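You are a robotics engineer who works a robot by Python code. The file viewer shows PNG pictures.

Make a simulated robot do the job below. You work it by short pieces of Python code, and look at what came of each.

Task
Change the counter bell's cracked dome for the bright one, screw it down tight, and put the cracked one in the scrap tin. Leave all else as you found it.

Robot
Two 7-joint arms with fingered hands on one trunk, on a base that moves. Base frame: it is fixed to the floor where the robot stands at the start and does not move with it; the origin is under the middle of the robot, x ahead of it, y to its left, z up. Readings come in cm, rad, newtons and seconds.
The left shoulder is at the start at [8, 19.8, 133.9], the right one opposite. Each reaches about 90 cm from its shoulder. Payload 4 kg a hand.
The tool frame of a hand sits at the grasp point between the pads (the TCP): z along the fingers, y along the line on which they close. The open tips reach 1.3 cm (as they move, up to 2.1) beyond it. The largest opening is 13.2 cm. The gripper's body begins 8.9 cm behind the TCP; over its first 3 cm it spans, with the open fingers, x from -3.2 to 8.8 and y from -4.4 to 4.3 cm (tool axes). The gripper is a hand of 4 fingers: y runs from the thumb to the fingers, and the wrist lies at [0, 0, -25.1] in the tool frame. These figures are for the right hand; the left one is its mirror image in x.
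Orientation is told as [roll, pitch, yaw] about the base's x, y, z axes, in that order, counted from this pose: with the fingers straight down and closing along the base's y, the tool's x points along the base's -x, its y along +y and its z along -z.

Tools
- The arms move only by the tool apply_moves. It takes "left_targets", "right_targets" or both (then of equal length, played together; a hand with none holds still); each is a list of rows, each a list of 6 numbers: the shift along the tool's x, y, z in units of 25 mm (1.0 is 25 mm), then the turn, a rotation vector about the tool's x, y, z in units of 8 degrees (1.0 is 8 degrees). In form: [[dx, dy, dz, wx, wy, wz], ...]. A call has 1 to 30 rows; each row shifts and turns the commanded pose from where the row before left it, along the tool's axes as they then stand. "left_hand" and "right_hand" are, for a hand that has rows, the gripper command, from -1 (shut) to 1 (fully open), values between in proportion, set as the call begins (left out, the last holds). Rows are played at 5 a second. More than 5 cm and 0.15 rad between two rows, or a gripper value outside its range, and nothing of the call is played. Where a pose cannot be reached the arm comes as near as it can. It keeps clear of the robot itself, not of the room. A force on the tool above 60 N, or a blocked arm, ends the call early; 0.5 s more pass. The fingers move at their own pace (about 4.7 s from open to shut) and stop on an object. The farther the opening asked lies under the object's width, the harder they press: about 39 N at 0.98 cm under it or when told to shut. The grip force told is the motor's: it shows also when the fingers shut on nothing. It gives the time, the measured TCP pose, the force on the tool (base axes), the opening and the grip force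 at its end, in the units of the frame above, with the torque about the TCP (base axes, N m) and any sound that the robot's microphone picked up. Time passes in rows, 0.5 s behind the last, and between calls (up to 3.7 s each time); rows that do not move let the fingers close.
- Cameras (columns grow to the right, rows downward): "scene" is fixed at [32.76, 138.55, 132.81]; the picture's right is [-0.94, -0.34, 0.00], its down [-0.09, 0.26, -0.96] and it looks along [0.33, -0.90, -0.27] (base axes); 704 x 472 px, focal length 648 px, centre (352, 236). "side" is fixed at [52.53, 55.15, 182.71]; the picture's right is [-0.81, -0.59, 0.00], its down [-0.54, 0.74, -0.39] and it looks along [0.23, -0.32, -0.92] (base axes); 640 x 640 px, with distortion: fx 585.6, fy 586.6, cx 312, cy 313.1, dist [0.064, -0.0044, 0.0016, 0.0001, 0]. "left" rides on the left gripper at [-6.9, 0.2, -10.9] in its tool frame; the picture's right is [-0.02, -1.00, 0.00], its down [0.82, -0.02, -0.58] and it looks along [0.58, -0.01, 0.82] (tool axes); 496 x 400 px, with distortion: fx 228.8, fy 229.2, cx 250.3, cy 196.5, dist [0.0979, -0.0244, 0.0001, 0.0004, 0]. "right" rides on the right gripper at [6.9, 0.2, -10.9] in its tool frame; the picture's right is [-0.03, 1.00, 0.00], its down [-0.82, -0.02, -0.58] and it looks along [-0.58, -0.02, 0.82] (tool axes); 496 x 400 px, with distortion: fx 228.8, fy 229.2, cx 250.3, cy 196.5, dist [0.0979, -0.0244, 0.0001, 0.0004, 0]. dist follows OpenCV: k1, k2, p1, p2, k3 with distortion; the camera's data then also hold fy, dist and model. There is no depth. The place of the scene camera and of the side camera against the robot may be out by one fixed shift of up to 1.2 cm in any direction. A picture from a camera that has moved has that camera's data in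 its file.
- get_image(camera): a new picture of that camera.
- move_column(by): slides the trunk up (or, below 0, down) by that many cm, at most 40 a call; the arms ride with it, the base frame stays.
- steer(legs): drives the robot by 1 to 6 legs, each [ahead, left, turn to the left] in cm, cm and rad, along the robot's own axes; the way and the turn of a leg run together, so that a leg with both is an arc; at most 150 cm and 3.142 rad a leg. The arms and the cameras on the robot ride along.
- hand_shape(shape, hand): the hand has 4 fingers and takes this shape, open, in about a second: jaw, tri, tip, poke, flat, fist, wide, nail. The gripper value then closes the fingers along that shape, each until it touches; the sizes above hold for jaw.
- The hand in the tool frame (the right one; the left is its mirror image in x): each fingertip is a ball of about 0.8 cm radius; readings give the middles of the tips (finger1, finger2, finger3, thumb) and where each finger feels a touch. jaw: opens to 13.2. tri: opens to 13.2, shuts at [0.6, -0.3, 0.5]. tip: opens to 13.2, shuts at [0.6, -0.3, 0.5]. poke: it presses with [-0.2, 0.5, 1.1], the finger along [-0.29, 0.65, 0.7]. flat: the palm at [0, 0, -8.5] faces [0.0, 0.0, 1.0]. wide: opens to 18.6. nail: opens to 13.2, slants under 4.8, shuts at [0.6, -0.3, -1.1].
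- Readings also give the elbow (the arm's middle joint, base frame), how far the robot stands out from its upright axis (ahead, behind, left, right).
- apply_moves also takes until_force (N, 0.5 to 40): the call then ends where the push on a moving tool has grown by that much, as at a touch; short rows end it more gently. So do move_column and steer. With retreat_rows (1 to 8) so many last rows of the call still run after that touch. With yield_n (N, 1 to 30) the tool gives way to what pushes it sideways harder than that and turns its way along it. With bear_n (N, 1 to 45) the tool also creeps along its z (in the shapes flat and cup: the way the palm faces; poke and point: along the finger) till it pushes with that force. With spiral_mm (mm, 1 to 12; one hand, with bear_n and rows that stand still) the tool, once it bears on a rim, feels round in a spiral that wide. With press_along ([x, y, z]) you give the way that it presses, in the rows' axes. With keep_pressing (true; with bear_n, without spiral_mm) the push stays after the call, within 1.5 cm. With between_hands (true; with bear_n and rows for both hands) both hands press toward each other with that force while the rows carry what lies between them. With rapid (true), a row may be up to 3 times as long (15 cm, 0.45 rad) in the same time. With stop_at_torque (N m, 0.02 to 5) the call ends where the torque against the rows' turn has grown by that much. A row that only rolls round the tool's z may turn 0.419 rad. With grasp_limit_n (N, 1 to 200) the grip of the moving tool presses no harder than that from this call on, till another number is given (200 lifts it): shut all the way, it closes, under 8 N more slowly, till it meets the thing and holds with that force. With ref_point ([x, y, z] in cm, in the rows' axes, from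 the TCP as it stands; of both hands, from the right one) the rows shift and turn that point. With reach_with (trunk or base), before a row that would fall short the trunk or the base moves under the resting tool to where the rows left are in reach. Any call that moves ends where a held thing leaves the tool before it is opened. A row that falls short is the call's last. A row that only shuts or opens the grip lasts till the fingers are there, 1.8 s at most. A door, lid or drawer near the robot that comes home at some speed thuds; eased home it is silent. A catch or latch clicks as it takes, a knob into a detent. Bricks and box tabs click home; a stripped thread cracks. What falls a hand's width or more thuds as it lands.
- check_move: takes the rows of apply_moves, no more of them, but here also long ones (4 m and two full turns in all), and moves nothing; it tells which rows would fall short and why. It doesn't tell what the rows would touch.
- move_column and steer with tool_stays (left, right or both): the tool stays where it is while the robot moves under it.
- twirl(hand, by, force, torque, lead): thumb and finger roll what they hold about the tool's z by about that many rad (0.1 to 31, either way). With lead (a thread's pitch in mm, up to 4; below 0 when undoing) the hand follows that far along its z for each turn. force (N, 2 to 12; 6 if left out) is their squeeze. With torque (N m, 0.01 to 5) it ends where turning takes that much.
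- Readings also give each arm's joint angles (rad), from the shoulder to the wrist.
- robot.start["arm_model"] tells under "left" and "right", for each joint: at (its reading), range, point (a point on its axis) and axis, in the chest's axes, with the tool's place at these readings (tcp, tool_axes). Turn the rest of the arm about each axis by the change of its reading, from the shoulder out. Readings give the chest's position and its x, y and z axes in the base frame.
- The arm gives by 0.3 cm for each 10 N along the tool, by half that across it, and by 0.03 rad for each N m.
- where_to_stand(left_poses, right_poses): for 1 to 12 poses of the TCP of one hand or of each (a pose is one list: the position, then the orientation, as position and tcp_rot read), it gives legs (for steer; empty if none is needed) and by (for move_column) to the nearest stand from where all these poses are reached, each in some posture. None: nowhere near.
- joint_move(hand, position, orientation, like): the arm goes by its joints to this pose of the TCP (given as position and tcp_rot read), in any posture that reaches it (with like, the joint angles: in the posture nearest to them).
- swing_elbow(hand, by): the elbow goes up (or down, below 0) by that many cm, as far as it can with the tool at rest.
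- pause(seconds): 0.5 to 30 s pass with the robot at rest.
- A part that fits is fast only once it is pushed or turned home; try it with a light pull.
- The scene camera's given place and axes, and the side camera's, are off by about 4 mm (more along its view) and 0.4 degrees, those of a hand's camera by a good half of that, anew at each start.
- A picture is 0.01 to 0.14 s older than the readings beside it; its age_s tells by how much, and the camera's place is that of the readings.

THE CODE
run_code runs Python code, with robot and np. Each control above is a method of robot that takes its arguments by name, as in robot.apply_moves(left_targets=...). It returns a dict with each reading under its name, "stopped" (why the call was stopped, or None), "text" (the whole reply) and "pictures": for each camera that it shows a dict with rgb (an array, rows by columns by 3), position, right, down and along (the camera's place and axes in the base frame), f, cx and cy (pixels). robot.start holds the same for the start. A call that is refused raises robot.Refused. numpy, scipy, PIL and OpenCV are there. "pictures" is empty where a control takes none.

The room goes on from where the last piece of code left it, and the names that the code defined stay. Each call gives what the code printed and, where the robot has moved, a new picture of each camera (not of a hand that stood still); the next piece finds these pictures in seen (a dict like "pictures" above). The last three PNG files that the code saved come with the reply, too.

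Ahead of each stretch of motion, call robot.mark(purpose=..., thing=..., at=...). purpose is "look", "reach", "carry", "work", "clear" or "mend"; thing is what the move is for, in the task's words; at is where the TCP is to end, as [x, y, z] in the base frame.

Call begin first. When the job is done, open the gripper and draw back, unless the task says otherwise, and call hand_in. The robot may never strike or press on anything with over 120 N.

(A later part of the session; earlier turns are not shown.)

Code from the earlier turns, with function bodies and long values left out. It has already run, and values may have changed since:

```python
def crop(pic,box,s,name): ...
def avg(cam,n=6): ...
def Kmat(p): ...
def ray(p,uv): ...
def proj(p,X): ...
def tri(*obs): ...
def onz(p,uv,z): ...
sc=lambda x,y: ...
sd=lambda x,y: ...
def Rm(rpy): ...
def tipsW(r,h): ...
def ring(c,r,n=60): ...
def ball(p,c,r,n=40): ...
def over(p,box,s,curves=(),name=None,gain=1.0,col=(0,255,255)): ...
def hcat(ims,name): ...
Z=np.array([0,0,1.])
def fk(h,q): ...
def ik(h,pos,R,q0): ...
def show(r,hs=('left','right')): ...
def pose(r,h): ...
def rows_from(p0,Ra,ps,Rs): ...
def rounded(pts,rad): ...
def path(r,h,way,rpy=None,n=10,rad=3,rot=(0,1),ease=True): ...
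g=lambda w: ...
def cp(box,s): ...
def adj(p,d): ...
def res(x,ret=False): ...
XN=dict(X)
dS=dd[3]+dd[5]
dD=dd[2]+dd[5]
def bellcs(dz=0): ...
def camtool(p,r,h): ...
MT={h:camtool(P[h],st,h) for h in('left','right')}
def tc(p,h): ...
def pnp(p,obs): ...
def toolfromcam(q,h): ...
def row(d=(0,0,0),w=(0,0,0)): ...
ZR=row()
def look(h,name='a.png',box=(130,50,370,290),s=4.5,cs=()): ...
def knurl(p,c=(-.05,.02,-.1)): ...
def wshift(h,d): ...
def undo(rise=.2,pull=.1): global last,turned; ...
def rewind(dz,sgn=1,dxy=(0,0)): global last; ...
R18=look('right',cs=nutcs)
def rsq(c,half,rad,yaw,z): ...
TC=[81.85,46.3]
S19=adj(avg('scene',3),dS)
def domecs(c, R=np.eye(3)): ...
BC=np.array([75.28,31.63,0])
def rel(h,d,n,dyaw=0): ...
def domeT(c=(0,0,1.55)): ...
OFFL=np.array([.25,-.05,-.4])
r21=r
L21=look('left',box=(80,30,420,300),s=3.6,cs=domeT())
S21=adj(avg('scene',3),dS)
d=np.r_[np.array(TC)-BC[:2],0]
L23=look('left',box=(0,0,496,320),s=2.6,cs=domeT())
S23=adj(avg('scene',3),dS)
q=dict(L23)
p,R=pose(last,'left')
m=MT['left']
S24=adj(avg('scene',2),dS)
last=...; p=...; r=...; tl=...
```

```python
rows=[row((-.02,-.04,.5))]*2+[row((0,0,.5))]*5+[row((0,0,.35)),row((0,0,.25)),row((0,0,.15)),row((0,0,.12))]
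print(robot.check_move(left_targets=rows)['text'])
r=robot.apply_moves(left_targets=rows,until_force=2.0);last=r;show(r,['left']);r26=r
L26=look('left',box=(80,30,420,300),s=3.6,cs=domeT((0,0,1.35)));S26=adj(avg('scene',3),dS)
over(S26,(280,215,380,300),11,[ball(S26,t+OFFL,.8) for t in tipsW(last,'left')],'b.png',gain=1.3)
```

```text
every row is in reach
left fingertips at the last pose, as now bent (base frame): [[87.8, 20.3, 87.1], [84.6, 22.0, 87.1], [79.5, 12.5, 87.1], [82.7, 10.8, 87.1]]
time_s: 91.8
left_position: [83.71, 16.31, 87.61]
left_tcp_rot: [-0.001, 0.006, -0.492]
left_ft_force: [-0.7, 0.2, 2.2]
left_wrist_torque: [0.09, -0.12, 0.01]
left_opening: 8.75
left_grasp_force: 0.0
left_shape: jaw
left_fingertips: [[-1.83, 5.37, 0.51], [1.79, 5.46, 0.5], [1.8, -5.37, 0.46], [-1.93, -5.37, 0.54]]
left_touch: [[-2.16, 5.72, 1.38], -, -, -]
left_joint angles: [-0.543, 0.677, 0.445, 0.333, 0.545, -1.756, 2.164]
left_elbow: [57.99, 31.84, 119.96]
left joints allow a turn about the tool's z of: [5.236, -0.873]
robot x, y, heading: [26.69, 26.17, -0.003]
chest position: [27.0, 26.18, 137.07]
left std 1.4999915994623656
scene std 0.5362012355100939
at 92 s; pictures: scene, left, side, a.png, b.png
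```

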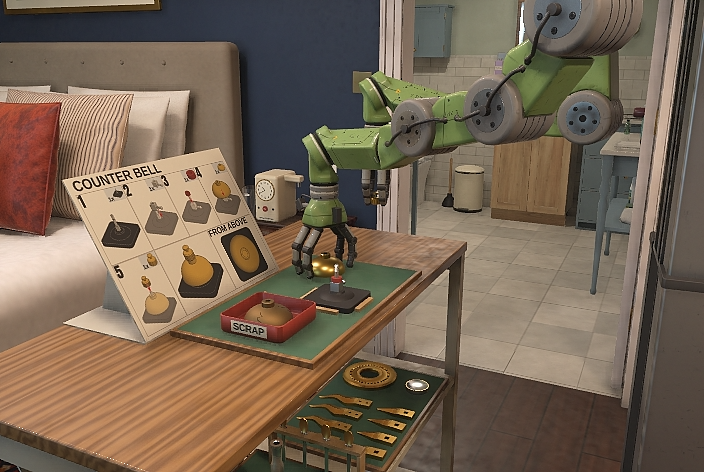

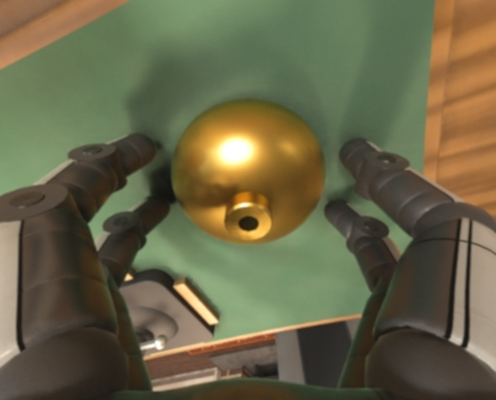

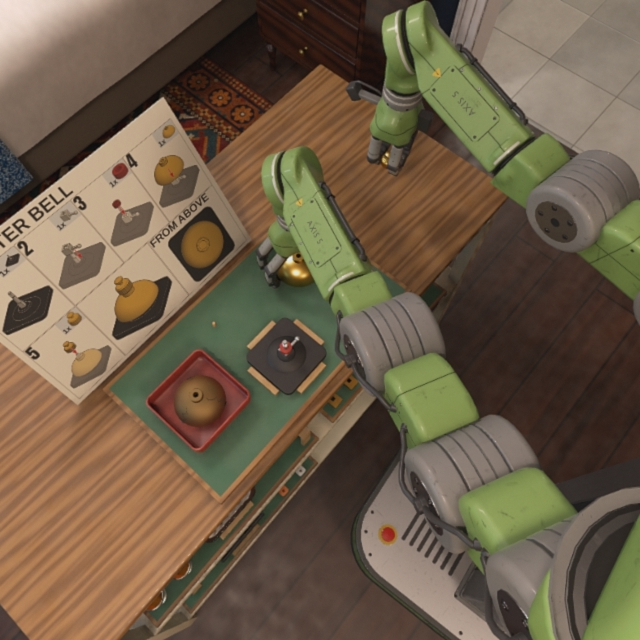

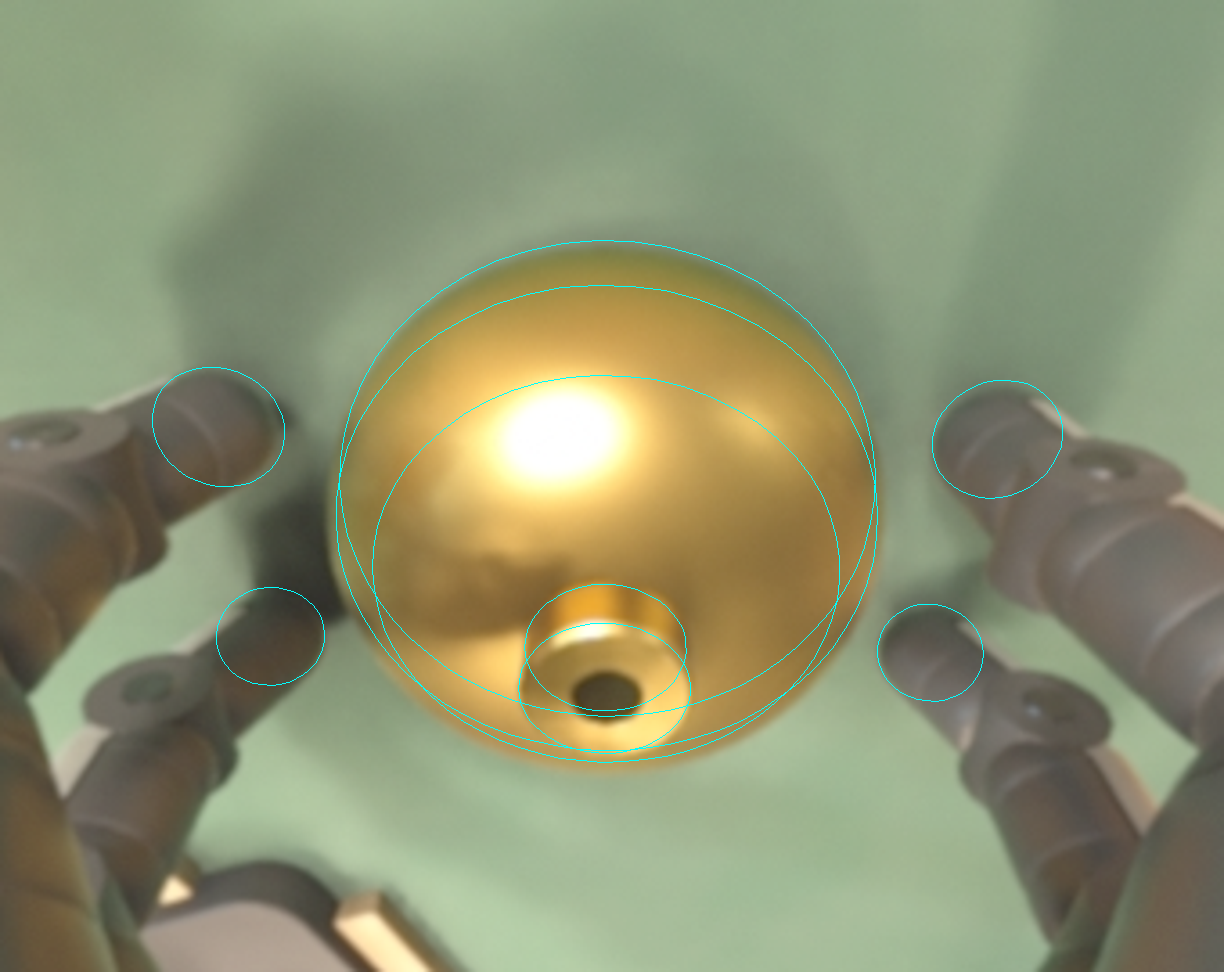

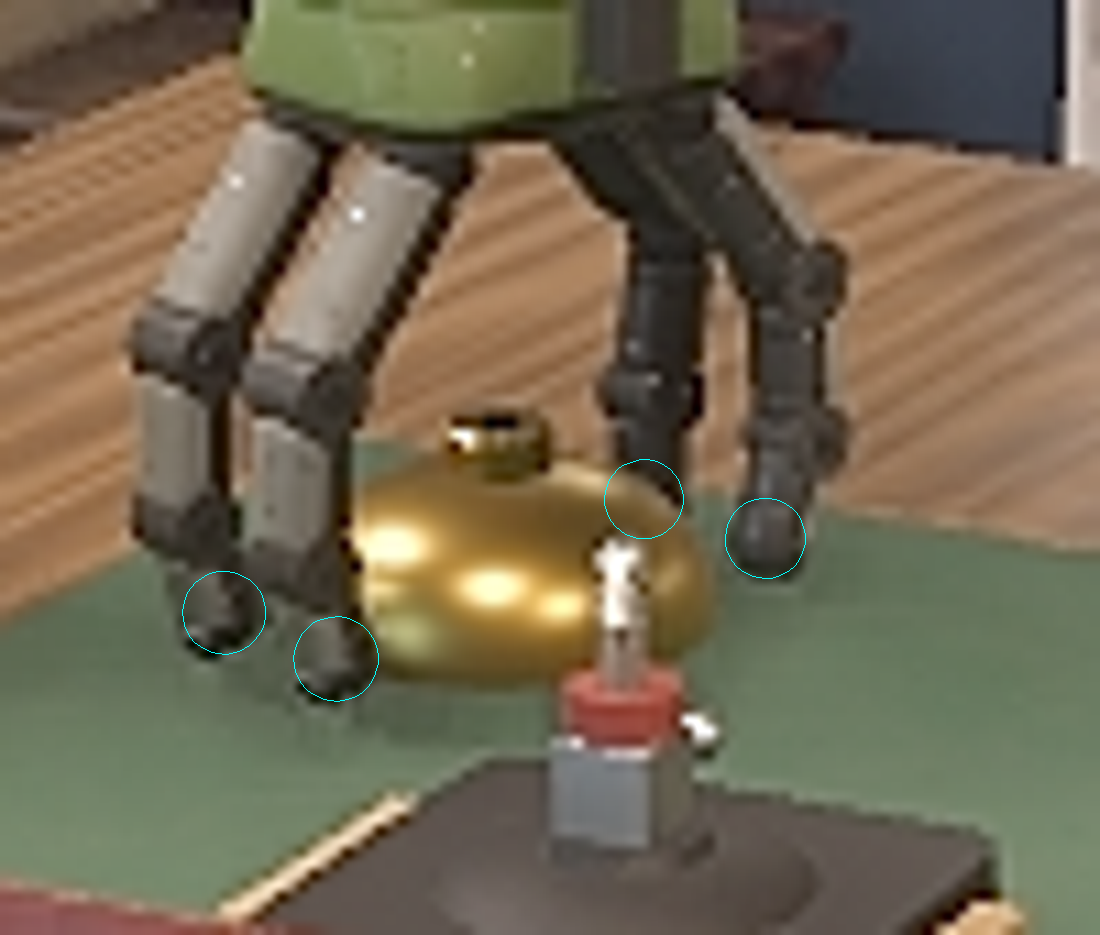

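```python
r=robot.apply_moves(left_targets=[row((.1,0,-.12))]+[ZR]*5,left_hand=-1,grasp_limit_n=9);last=r;show(r,['left']);r27=r
L27=look('left',box=(80,30,420,300),s=3.6,cs=domeT((0,0,1.35)))
```

```text
time_s: 93.5
left_position: [83.67, 16.34, 87.62]
left_tcp_rot: [-0.003, 0.006, -0.492]
left_ft_force: [-1.0, 1.4, 1.6]
left_mean force: [0.14, 0.23, 1.31]
left_wrist_torque: [0.04, 0.0, -0.01]
left_opening: 6.75
left_grasp_force: 8.4
left_shape: jaw
left_fingertips: [[-1.79, 4.0, 0.43], [1.75, 4.12, 0.51], [1.82, -4.08, 0.47], [-1.94, -4.27, 0.43]]
left_touch: [[-1.72, 3.51, 0.71], [1.58, 3.75, 0.67], [1.68, -3.62, 0.69], [-1.68, -3.78, 0.73]]
left_joint angles: [-0.545, 0.667, 0.457, 0.335, 0.548, -1.765, 2.168]
left_elbow: [57.96, 31.91, 119.79]
left joints allow a turn about the tool's z of: [5.236, -0.873]
robot x, y, heading: [26.69, 26.17, -0.003]
chest position: [27.02, 26.21, 137.07]
left std 1.8651461693548388
at 93 s; pictures: scene, left, side, a.png
```

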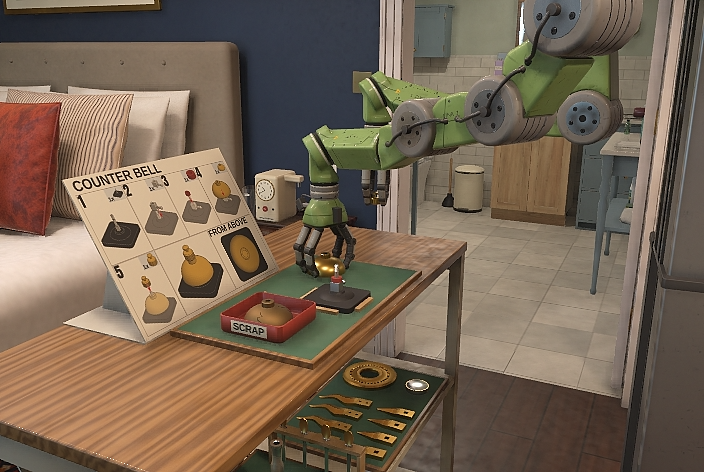

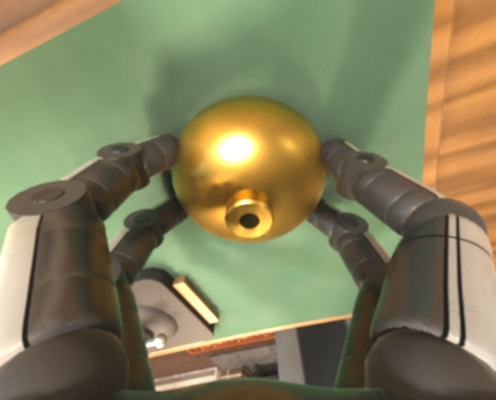

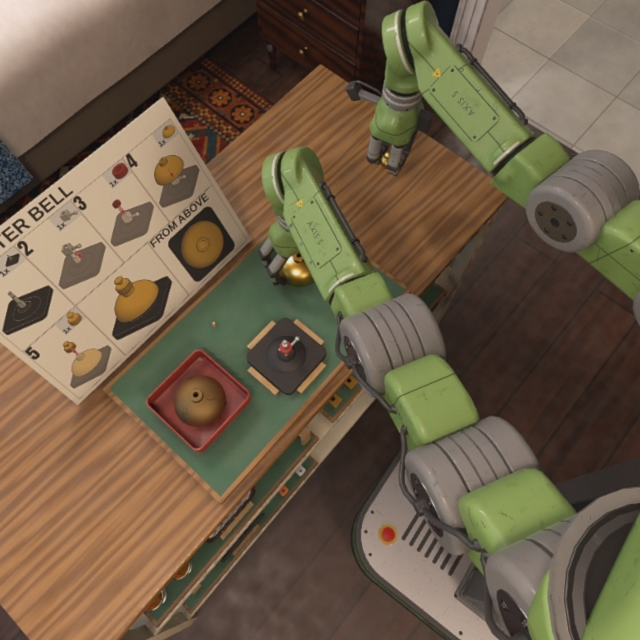

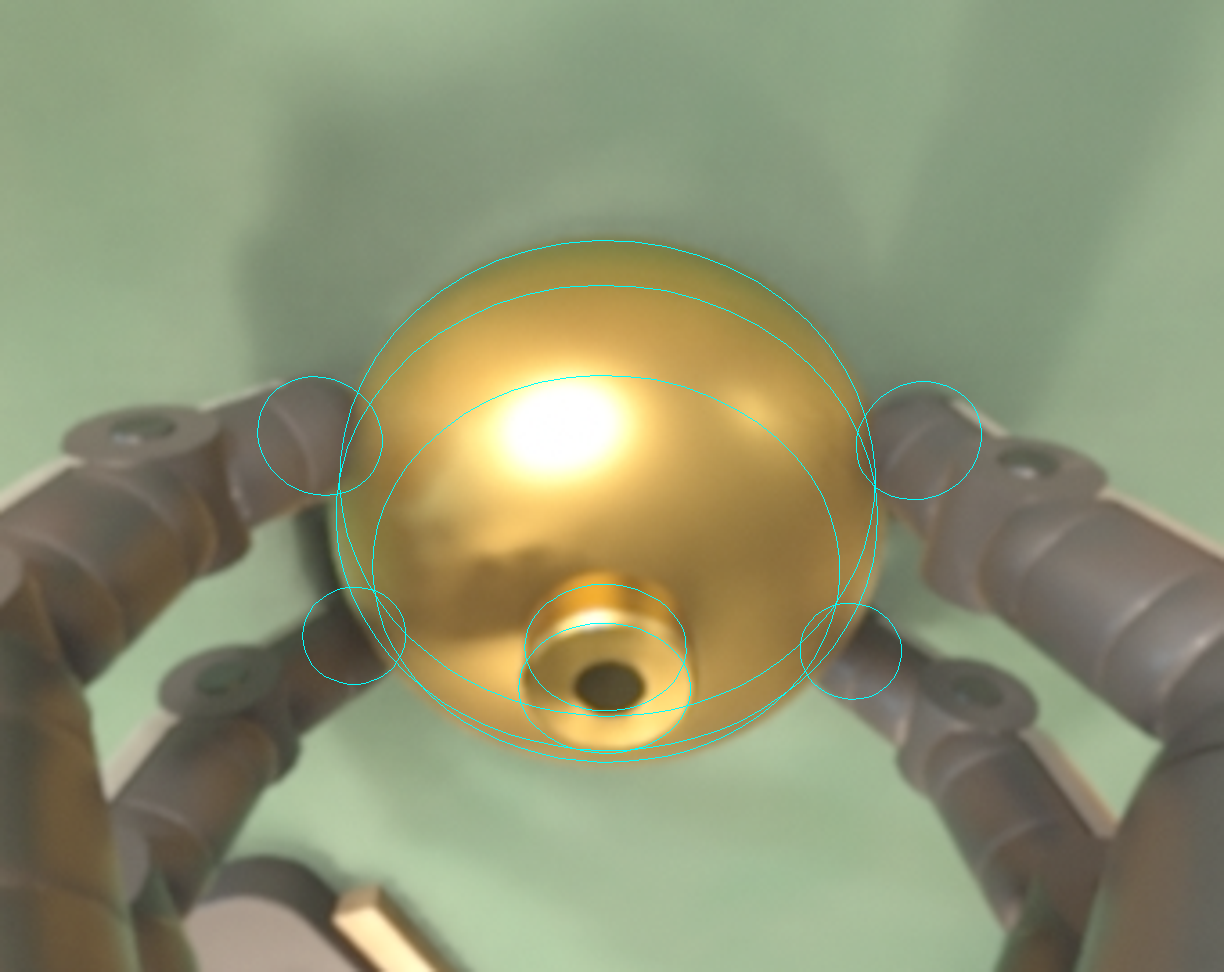

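```python
p,_=pose(last,'left');tl=np.array([74.97,31.62,93.3])
robot.mark(purpose='carry',thing='the bright dome',at=[75.0,31.6,89.8])
rows=path(last,'left',[[p[0]-.5,p[1]+1,97.0],[tl[0],tl[1],96.8],tl],[0.0,0.004,-.5],n=17,rad=4)
r=robot.apply_moves(left_targets=rows);last=r;show(r,['left']);r28=r
L28=look('left',box=(80,0,420,300),s=3.6,cs=domeT((0,0,1.35)));S28=adj(avg('scene',3),dS)
hcat([over(S,(300,225,375,315),9,[np.array([BC+Z*86,BC+Z*101])]+[ring(BC+Z*z,rr) for z,rr in((zz,4.25),(zz+4,1.05))],gain=1.3) for S,zz in((S21,88.0),(S28,91.4))],'b.png')
hcat([over(p,(125,5,365,245),3,[],gain=1.2) for p in(L21,L28)],'c.png')
```

```text
time_s: 97.3
left_position: [74.89, 31.88, 93.37]
left_tcp_rot: [0.0, 0.003, -0.512]
left_ft_force: [-0.2, 0.8, -1.5]
left_wrist_torque: [0.01, 0.02, 0.01]
left_opening: 6.6
left_grasp_force: 8.7
left_shape: jaw
left_fingertips: [[-1.79, 4.0, 0.43], [1.81, 4.03, 0.48], [1.8, -3.99, 0.52], [-1.94, -4.27, 0.43]]
left_touch: [[-1.74, 3.49, 0.74], [1.51, 3.56, 0.75], [1.56, -3.5, 0.74], [-1.74, -3.74, 0.73]]
left_joint angles: [-0.339, -0.283, 1.351, 0.686, 0.766, -2.185, 2.166]
left_elbow: [45.58, 42.07, 116.7]
left joints allow a turn about the tool's z of: [5.585, -0.873]
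robot x, y, heading: [26.69, 26.17, -0.003]
chest position: [27.02, 26.26, 137.59]
left std 2.8949344758064517
scene std 0.5360216811796665
at 97 s; pictures: scene, left, side, a.png, b.png, c.png
```

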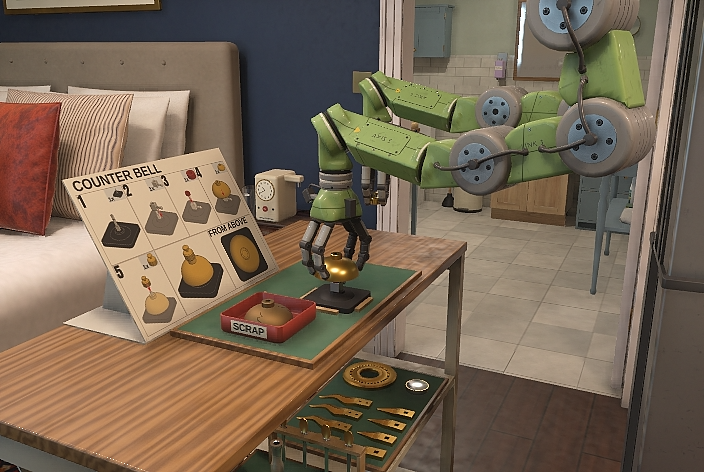

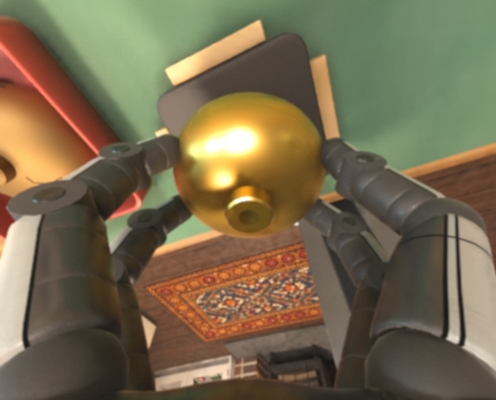

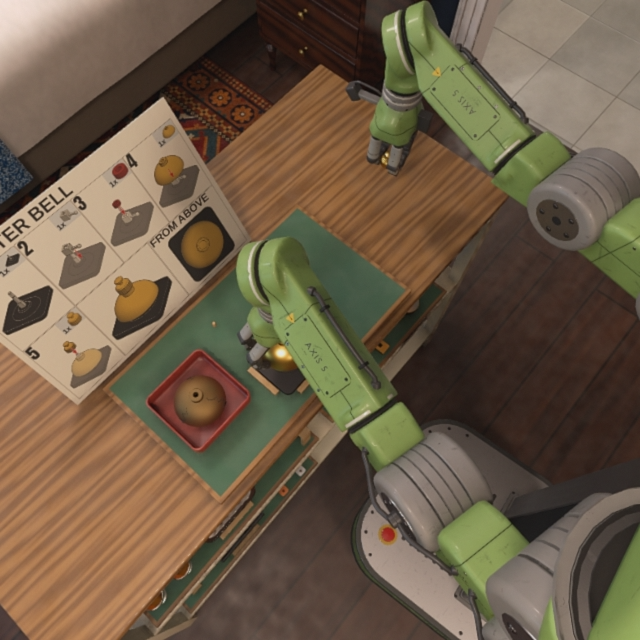

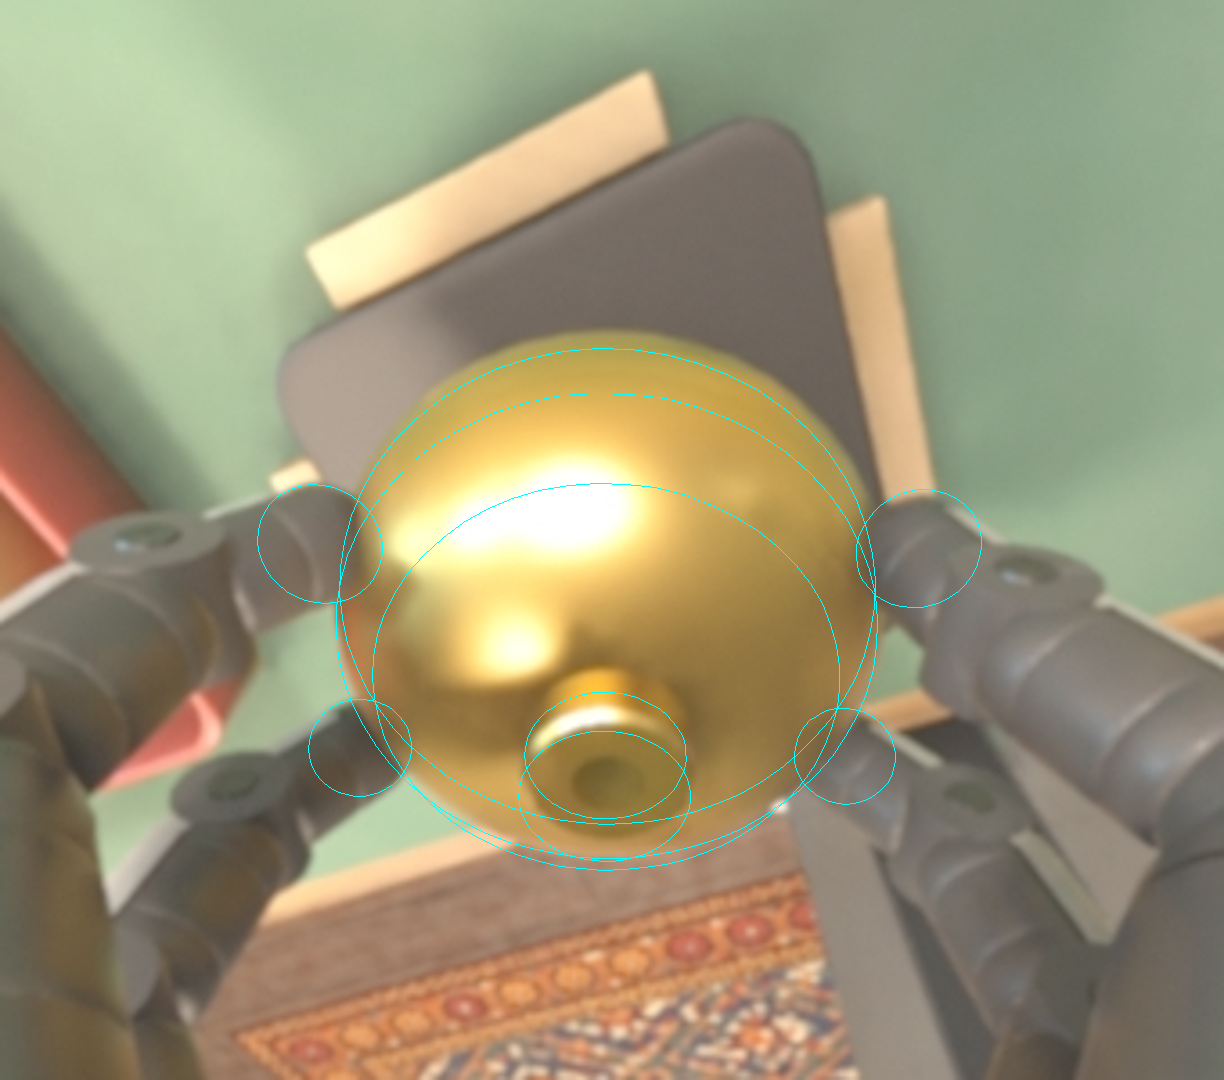

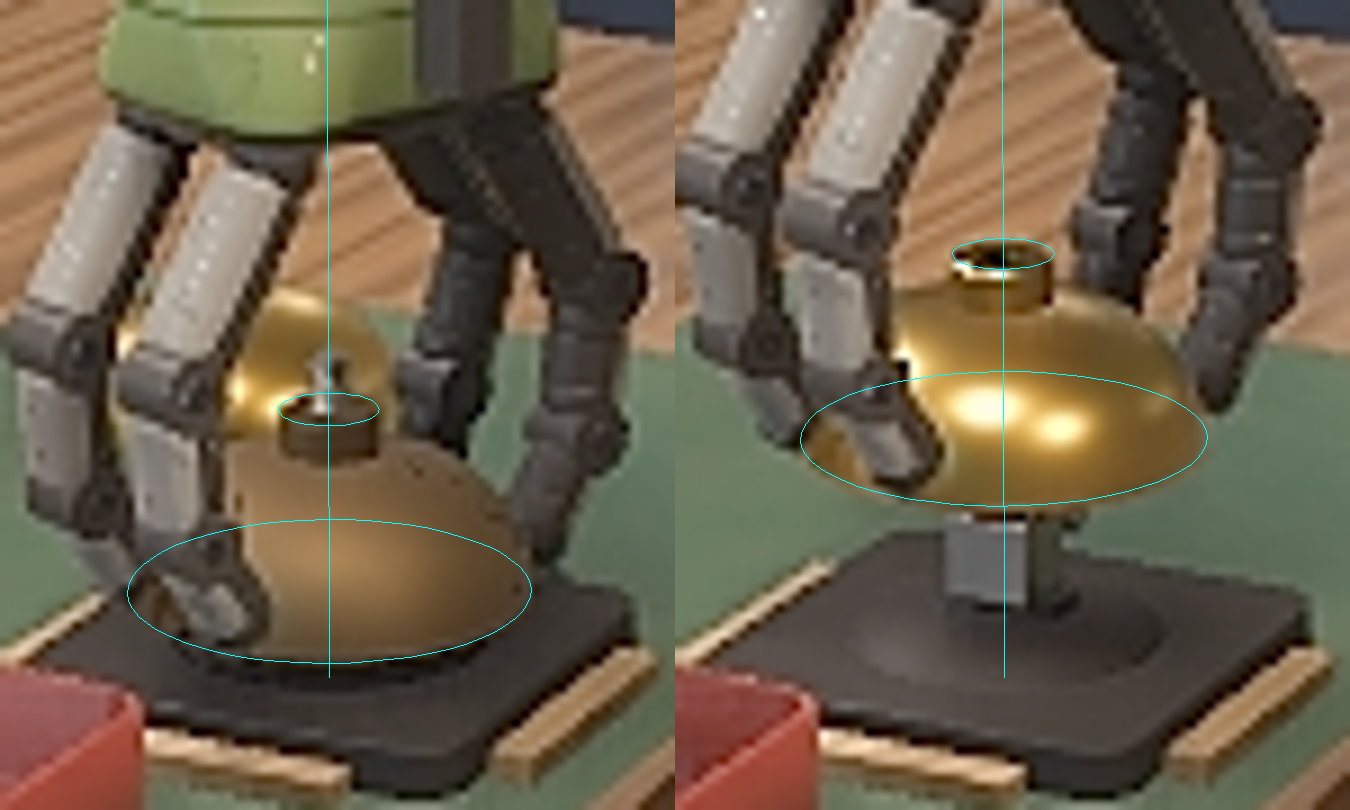

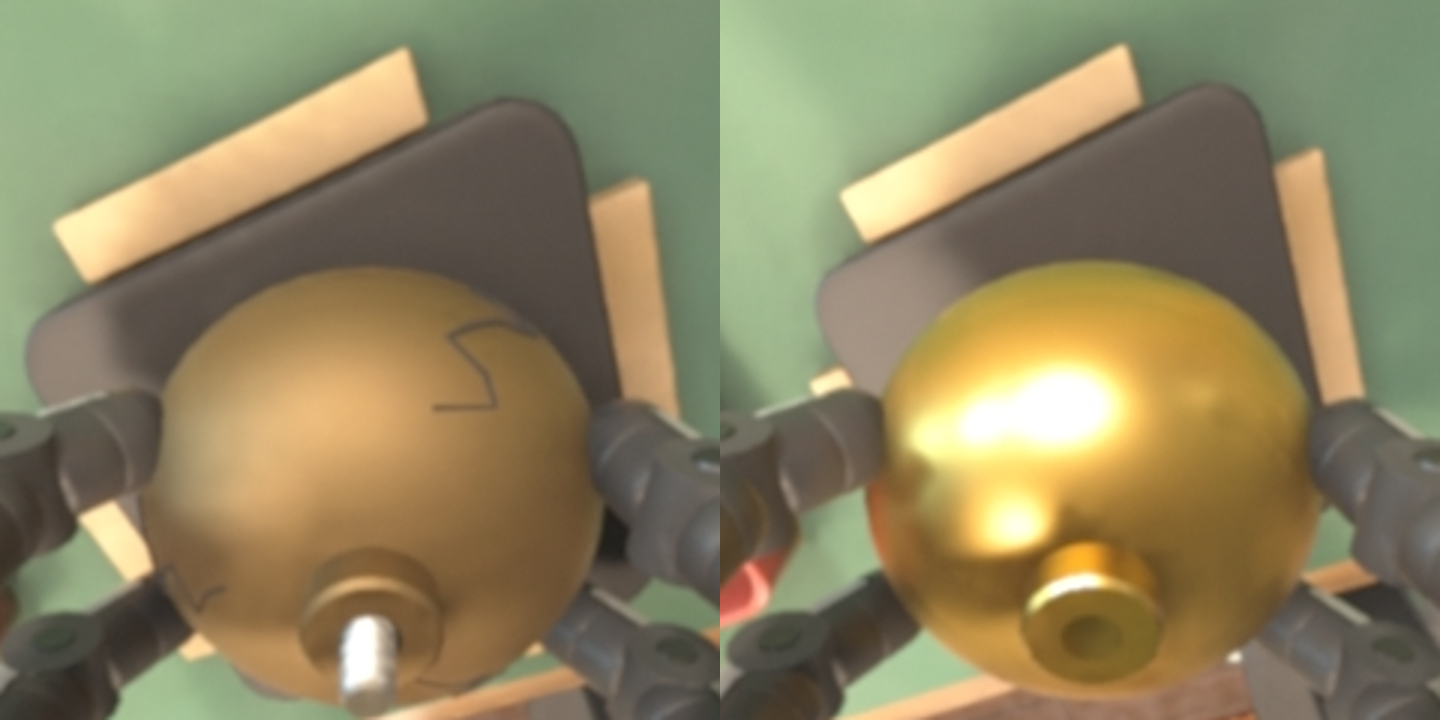

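```python
def lcam(pic,r,h='left',off=OFFL):
    q=dict(pic);p,R=pose(r,h);m=MT[h];q['position']=p+off+R@m['position']
    for k in('right','down','along'):q[k]=(R@m[k]+pic[k])/2
    return q
c=cp((125,5),3);c2_=lambda x,y:c(x-720,y);cs9=cp((300,225),9)
q21=pnp(lcam(L21,r21),[('fp',c(52,225)),('fm',c(408,44)),('mf',c(648,180))])
q28=pnp(lcam(L28,r28),[('fp',c2_(839,194)),('fm',c2_(1126,42)),('mf',c2_(1321,148)),('pf',c2_(809,381))])
print(toolfromcam(q21,'left')[0],toolfromcam(q28,'left')[0])
h21=onz(q21,c(371,637),92.0);print('old',h21,tri((q21,c(371,637)),(S21,cs9(329,411))))
h28=tri((q28,c2_(1092,635)),(S28,cs9(1001-675,259)));print('new',h28,onz(q28,c2_(1092,635),95.3))
```

```text
pnp [ 0.004  0.06   0.009  0.    -0.     0.002] 0.834837131004349
pnp [ 0.093 -0.025  0.092  0.    -0.     0.001] 0.4615997651826599
[75.234 31.616 89.546] [75.226 31.806 93.067]
old [75.252 31.568 92.   ] (array([75.263, 31.588, 91.972]), [0.029254742538832885, 0.029254742538842103])
new (array([75.217, 31.803, 95.375]), [0.04612468647587599, 0.04612468647583632]) [75.111 31.821 95.3  ]
at 97 s; pictures: none, as the robot has not moved
```

```python
rows=[row(wshift('left',(.025,-.11,-.1)))]*2+[row(wshift('left',(0,0,-.2)))]*7+[row(wshift('left',(0,0,-.3)))]*4+[row(wshift('left',(0,0,-.17)))]*5
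r=robot.apply_moves(left_targets=rows,until_force=3);last=r;show(r,['left']);r29=r
L29=look('left',box=(80,0,420,300),s=3.6);S29=adj(avg('scene',3),dS)
hcat([over(S,(300,225,375,315),9,[ring(BC+Z*z,rr) for z,rr in((zz,4.25),(zz+4,1.05))],gain=1.3) for S,zz in((S21,88.0),(S29,88.0))],'b.png')
```

```text
time_s: 99.1
left_position: [75.06, 31.61, 92.65]
left_tcp_rot: [0.002, 0.003, -0.512]
left_ft_force: [0.5, 0.2, 0.2]
left_wrist_torque: [0.03, -0.02, 0.01]
left_opening: 3.81
left_grasp_force: 8.9
left_shape: jaw
left_fingertips: [[-1.83, 1.87, 0.21], [1.76, 1.93, 0.17], [1.83, -1.93, 0.31], [-1.93, -2.54, 0.36]]
left_joint angles: [-0.344, -0.276, 1.332, 0.682, 0.752, -2.162, 2.159]
left_elbow: [45.94, 41.85, 116.32]
left joints allow a turn about the tool's z of: [5.585, -0.873]
robot x, y, heading: [26.69, 26.17, -0.003]
chest position: [27.04, 26.25, 137.59]
stopped in row 7 (left hand): the force on the tool changed by as much as was asked; the commanded pose now lies on the row's line, as far along as the tool got
left std 3.151526377688172
scene std 0.8094340996488711
at 100 s; pictures: scene, left, side, a.png, b.png
```

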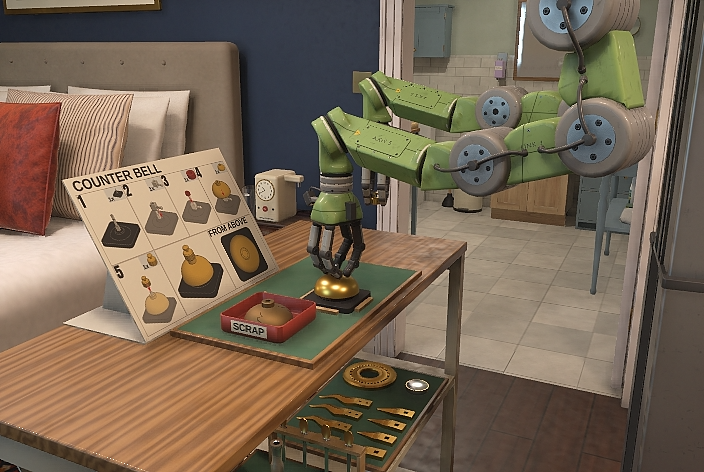

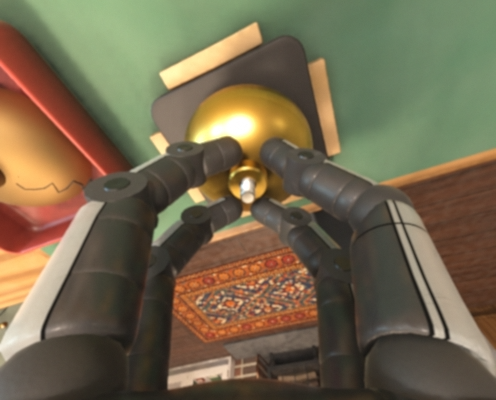

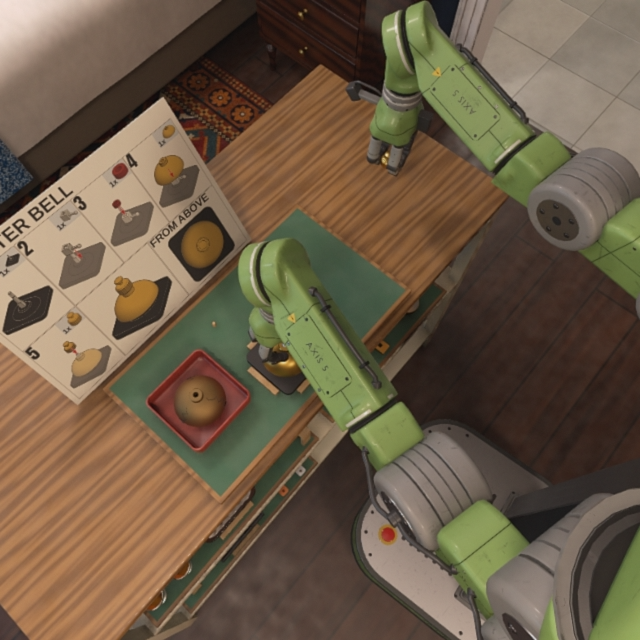

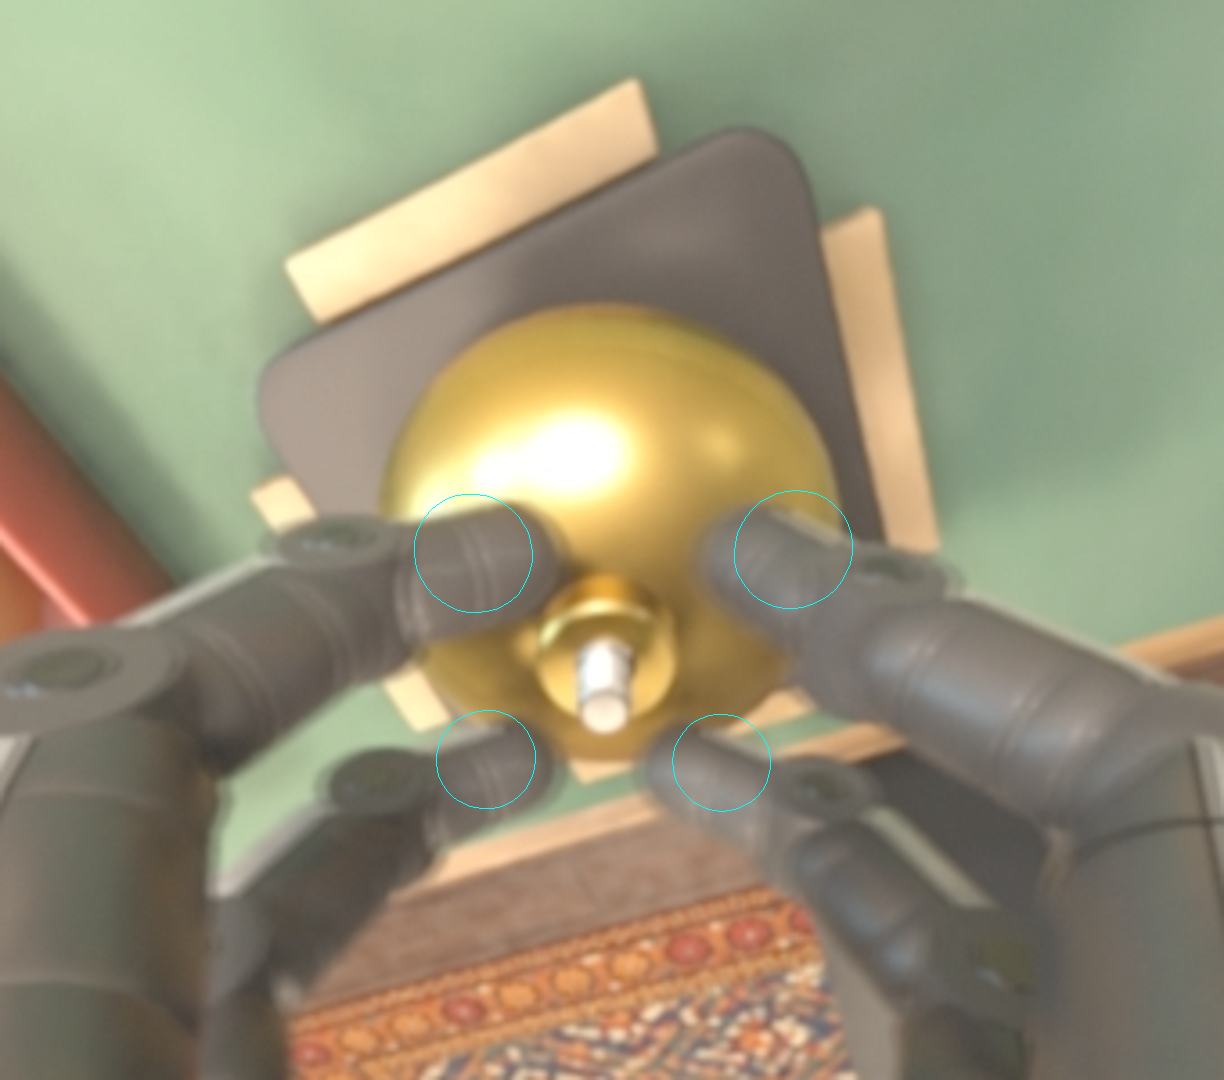

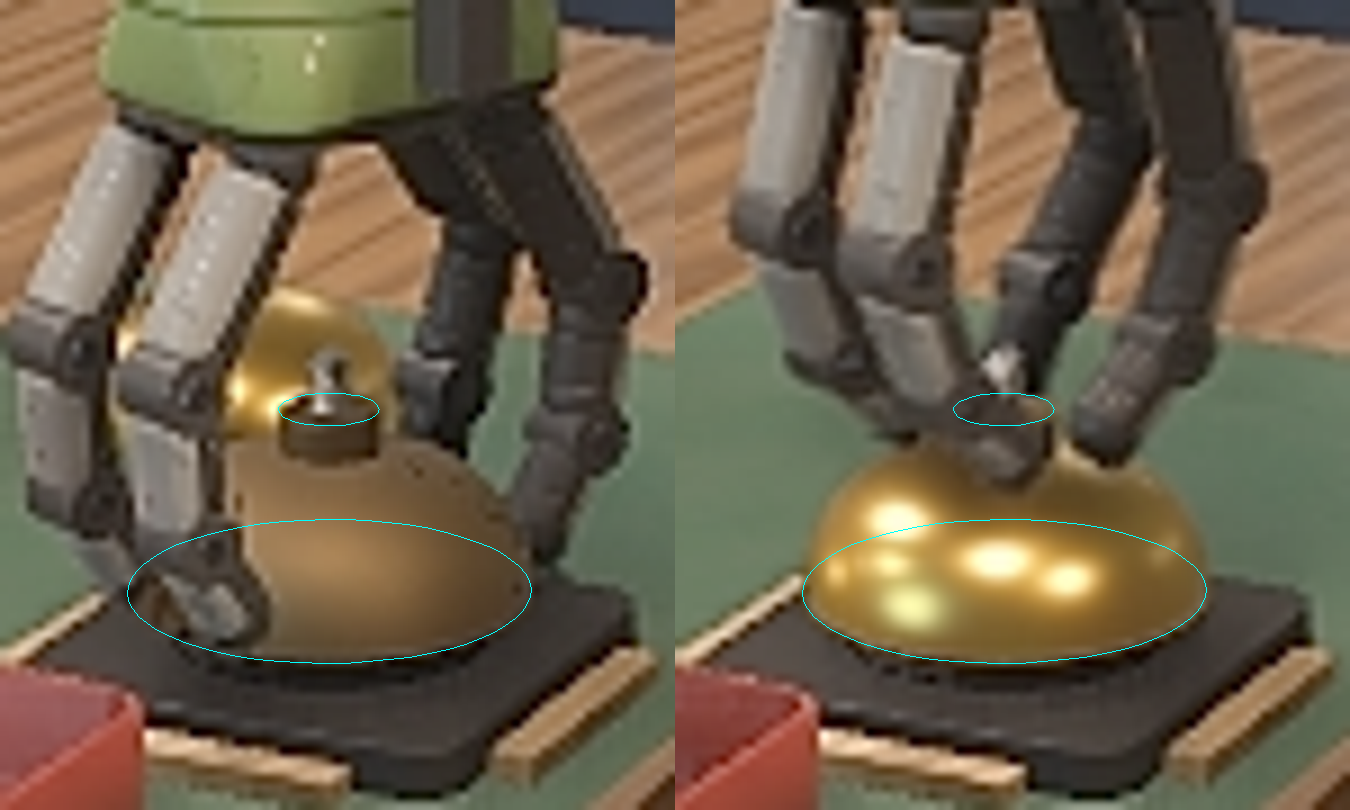

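```python
robot.mark(purpose='clear',thing='the bright dome',at=[75.0,31.6,97.5])
r=robot.apply_moves(left_targets=[ZR]*4+[row((0,0,-d)) for d in(.4,.8,1.2,1.3,1.2)],left_hand=g(7));last=r;show(r);r30=r
L30=look('left',box=(130,30,370,250),s=5);S30=adj(avg('scene',3),dS)
hcat([over(S,(305,250,370,315),11,[ring(BC+Z*z,rr) for z,rr in((88,4.25),(92,1.05))],gain=1.3) for S in(S19,S30)],'b.png')
R30=avg('right',2);hcat([over(p,(215,130,290,225),9,[],gain=1.3) for p in(R18,R30)],'c.png')
```

```text
time_s: 103.4
left_position: [75.09, 31.5, 97.62]
left_tcp_rot: [0.002, 0.001, -0.512]
left_ft_force: [-0.9, -0.1, -0.8]
left_wrist_torque: [0.03, -0.01, 0.01]
left_opening: 6.97
left_grasp_force: 0.1
left_shape: jaw
left_fingertips: [[-1.79, 4.22, 0.48], [1.86, 4.32, 0.52], [1.88, -4.3, 0.53], [-1.88, -4.31, 0.54]]
left_joint angles: [-0.346, -0.286, 1.478, 0.63, 0.84, -2.299, 2.244]
left_elbow: [46.29, 42.11, 118.57]
right_position: [79.3, -4.84, 97.93]
right_tcp_rot: [-0.004, 0.002, -2.993]
right_ft_force: [-0.4, 0.0, -0.5]
right_wrist_torque: [0.0, -0.01, 0.01]
right_opening: 0.0
right_grasp_force: 12.6
right_shape: tip
right_fingertips: [[1.73, 0.52, 0.52], [-1.77, 0.44, 0.43], [-1.87, -0.47, 0.37], [1.9, -0.54, 0.36]]
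right_joint angles: [0.25, -0.12, 1.466, 0.424, 2.365, 2.206, -2.751]
right_elbow: [49.47, 2.86, 120.84]
left joints allow a turn about the tool's z of: [5.585, -0.698]
robot x, y, heading: [26.69, 26.17, -0.003]
chest position: [27.01, 26.26, 137.59]
left std 5.9719010416666665
scene std 0.5366511959816744
right std 1.0390625
at 103 s; pictures: scene, left, side, a.png, b.png, c.png
```

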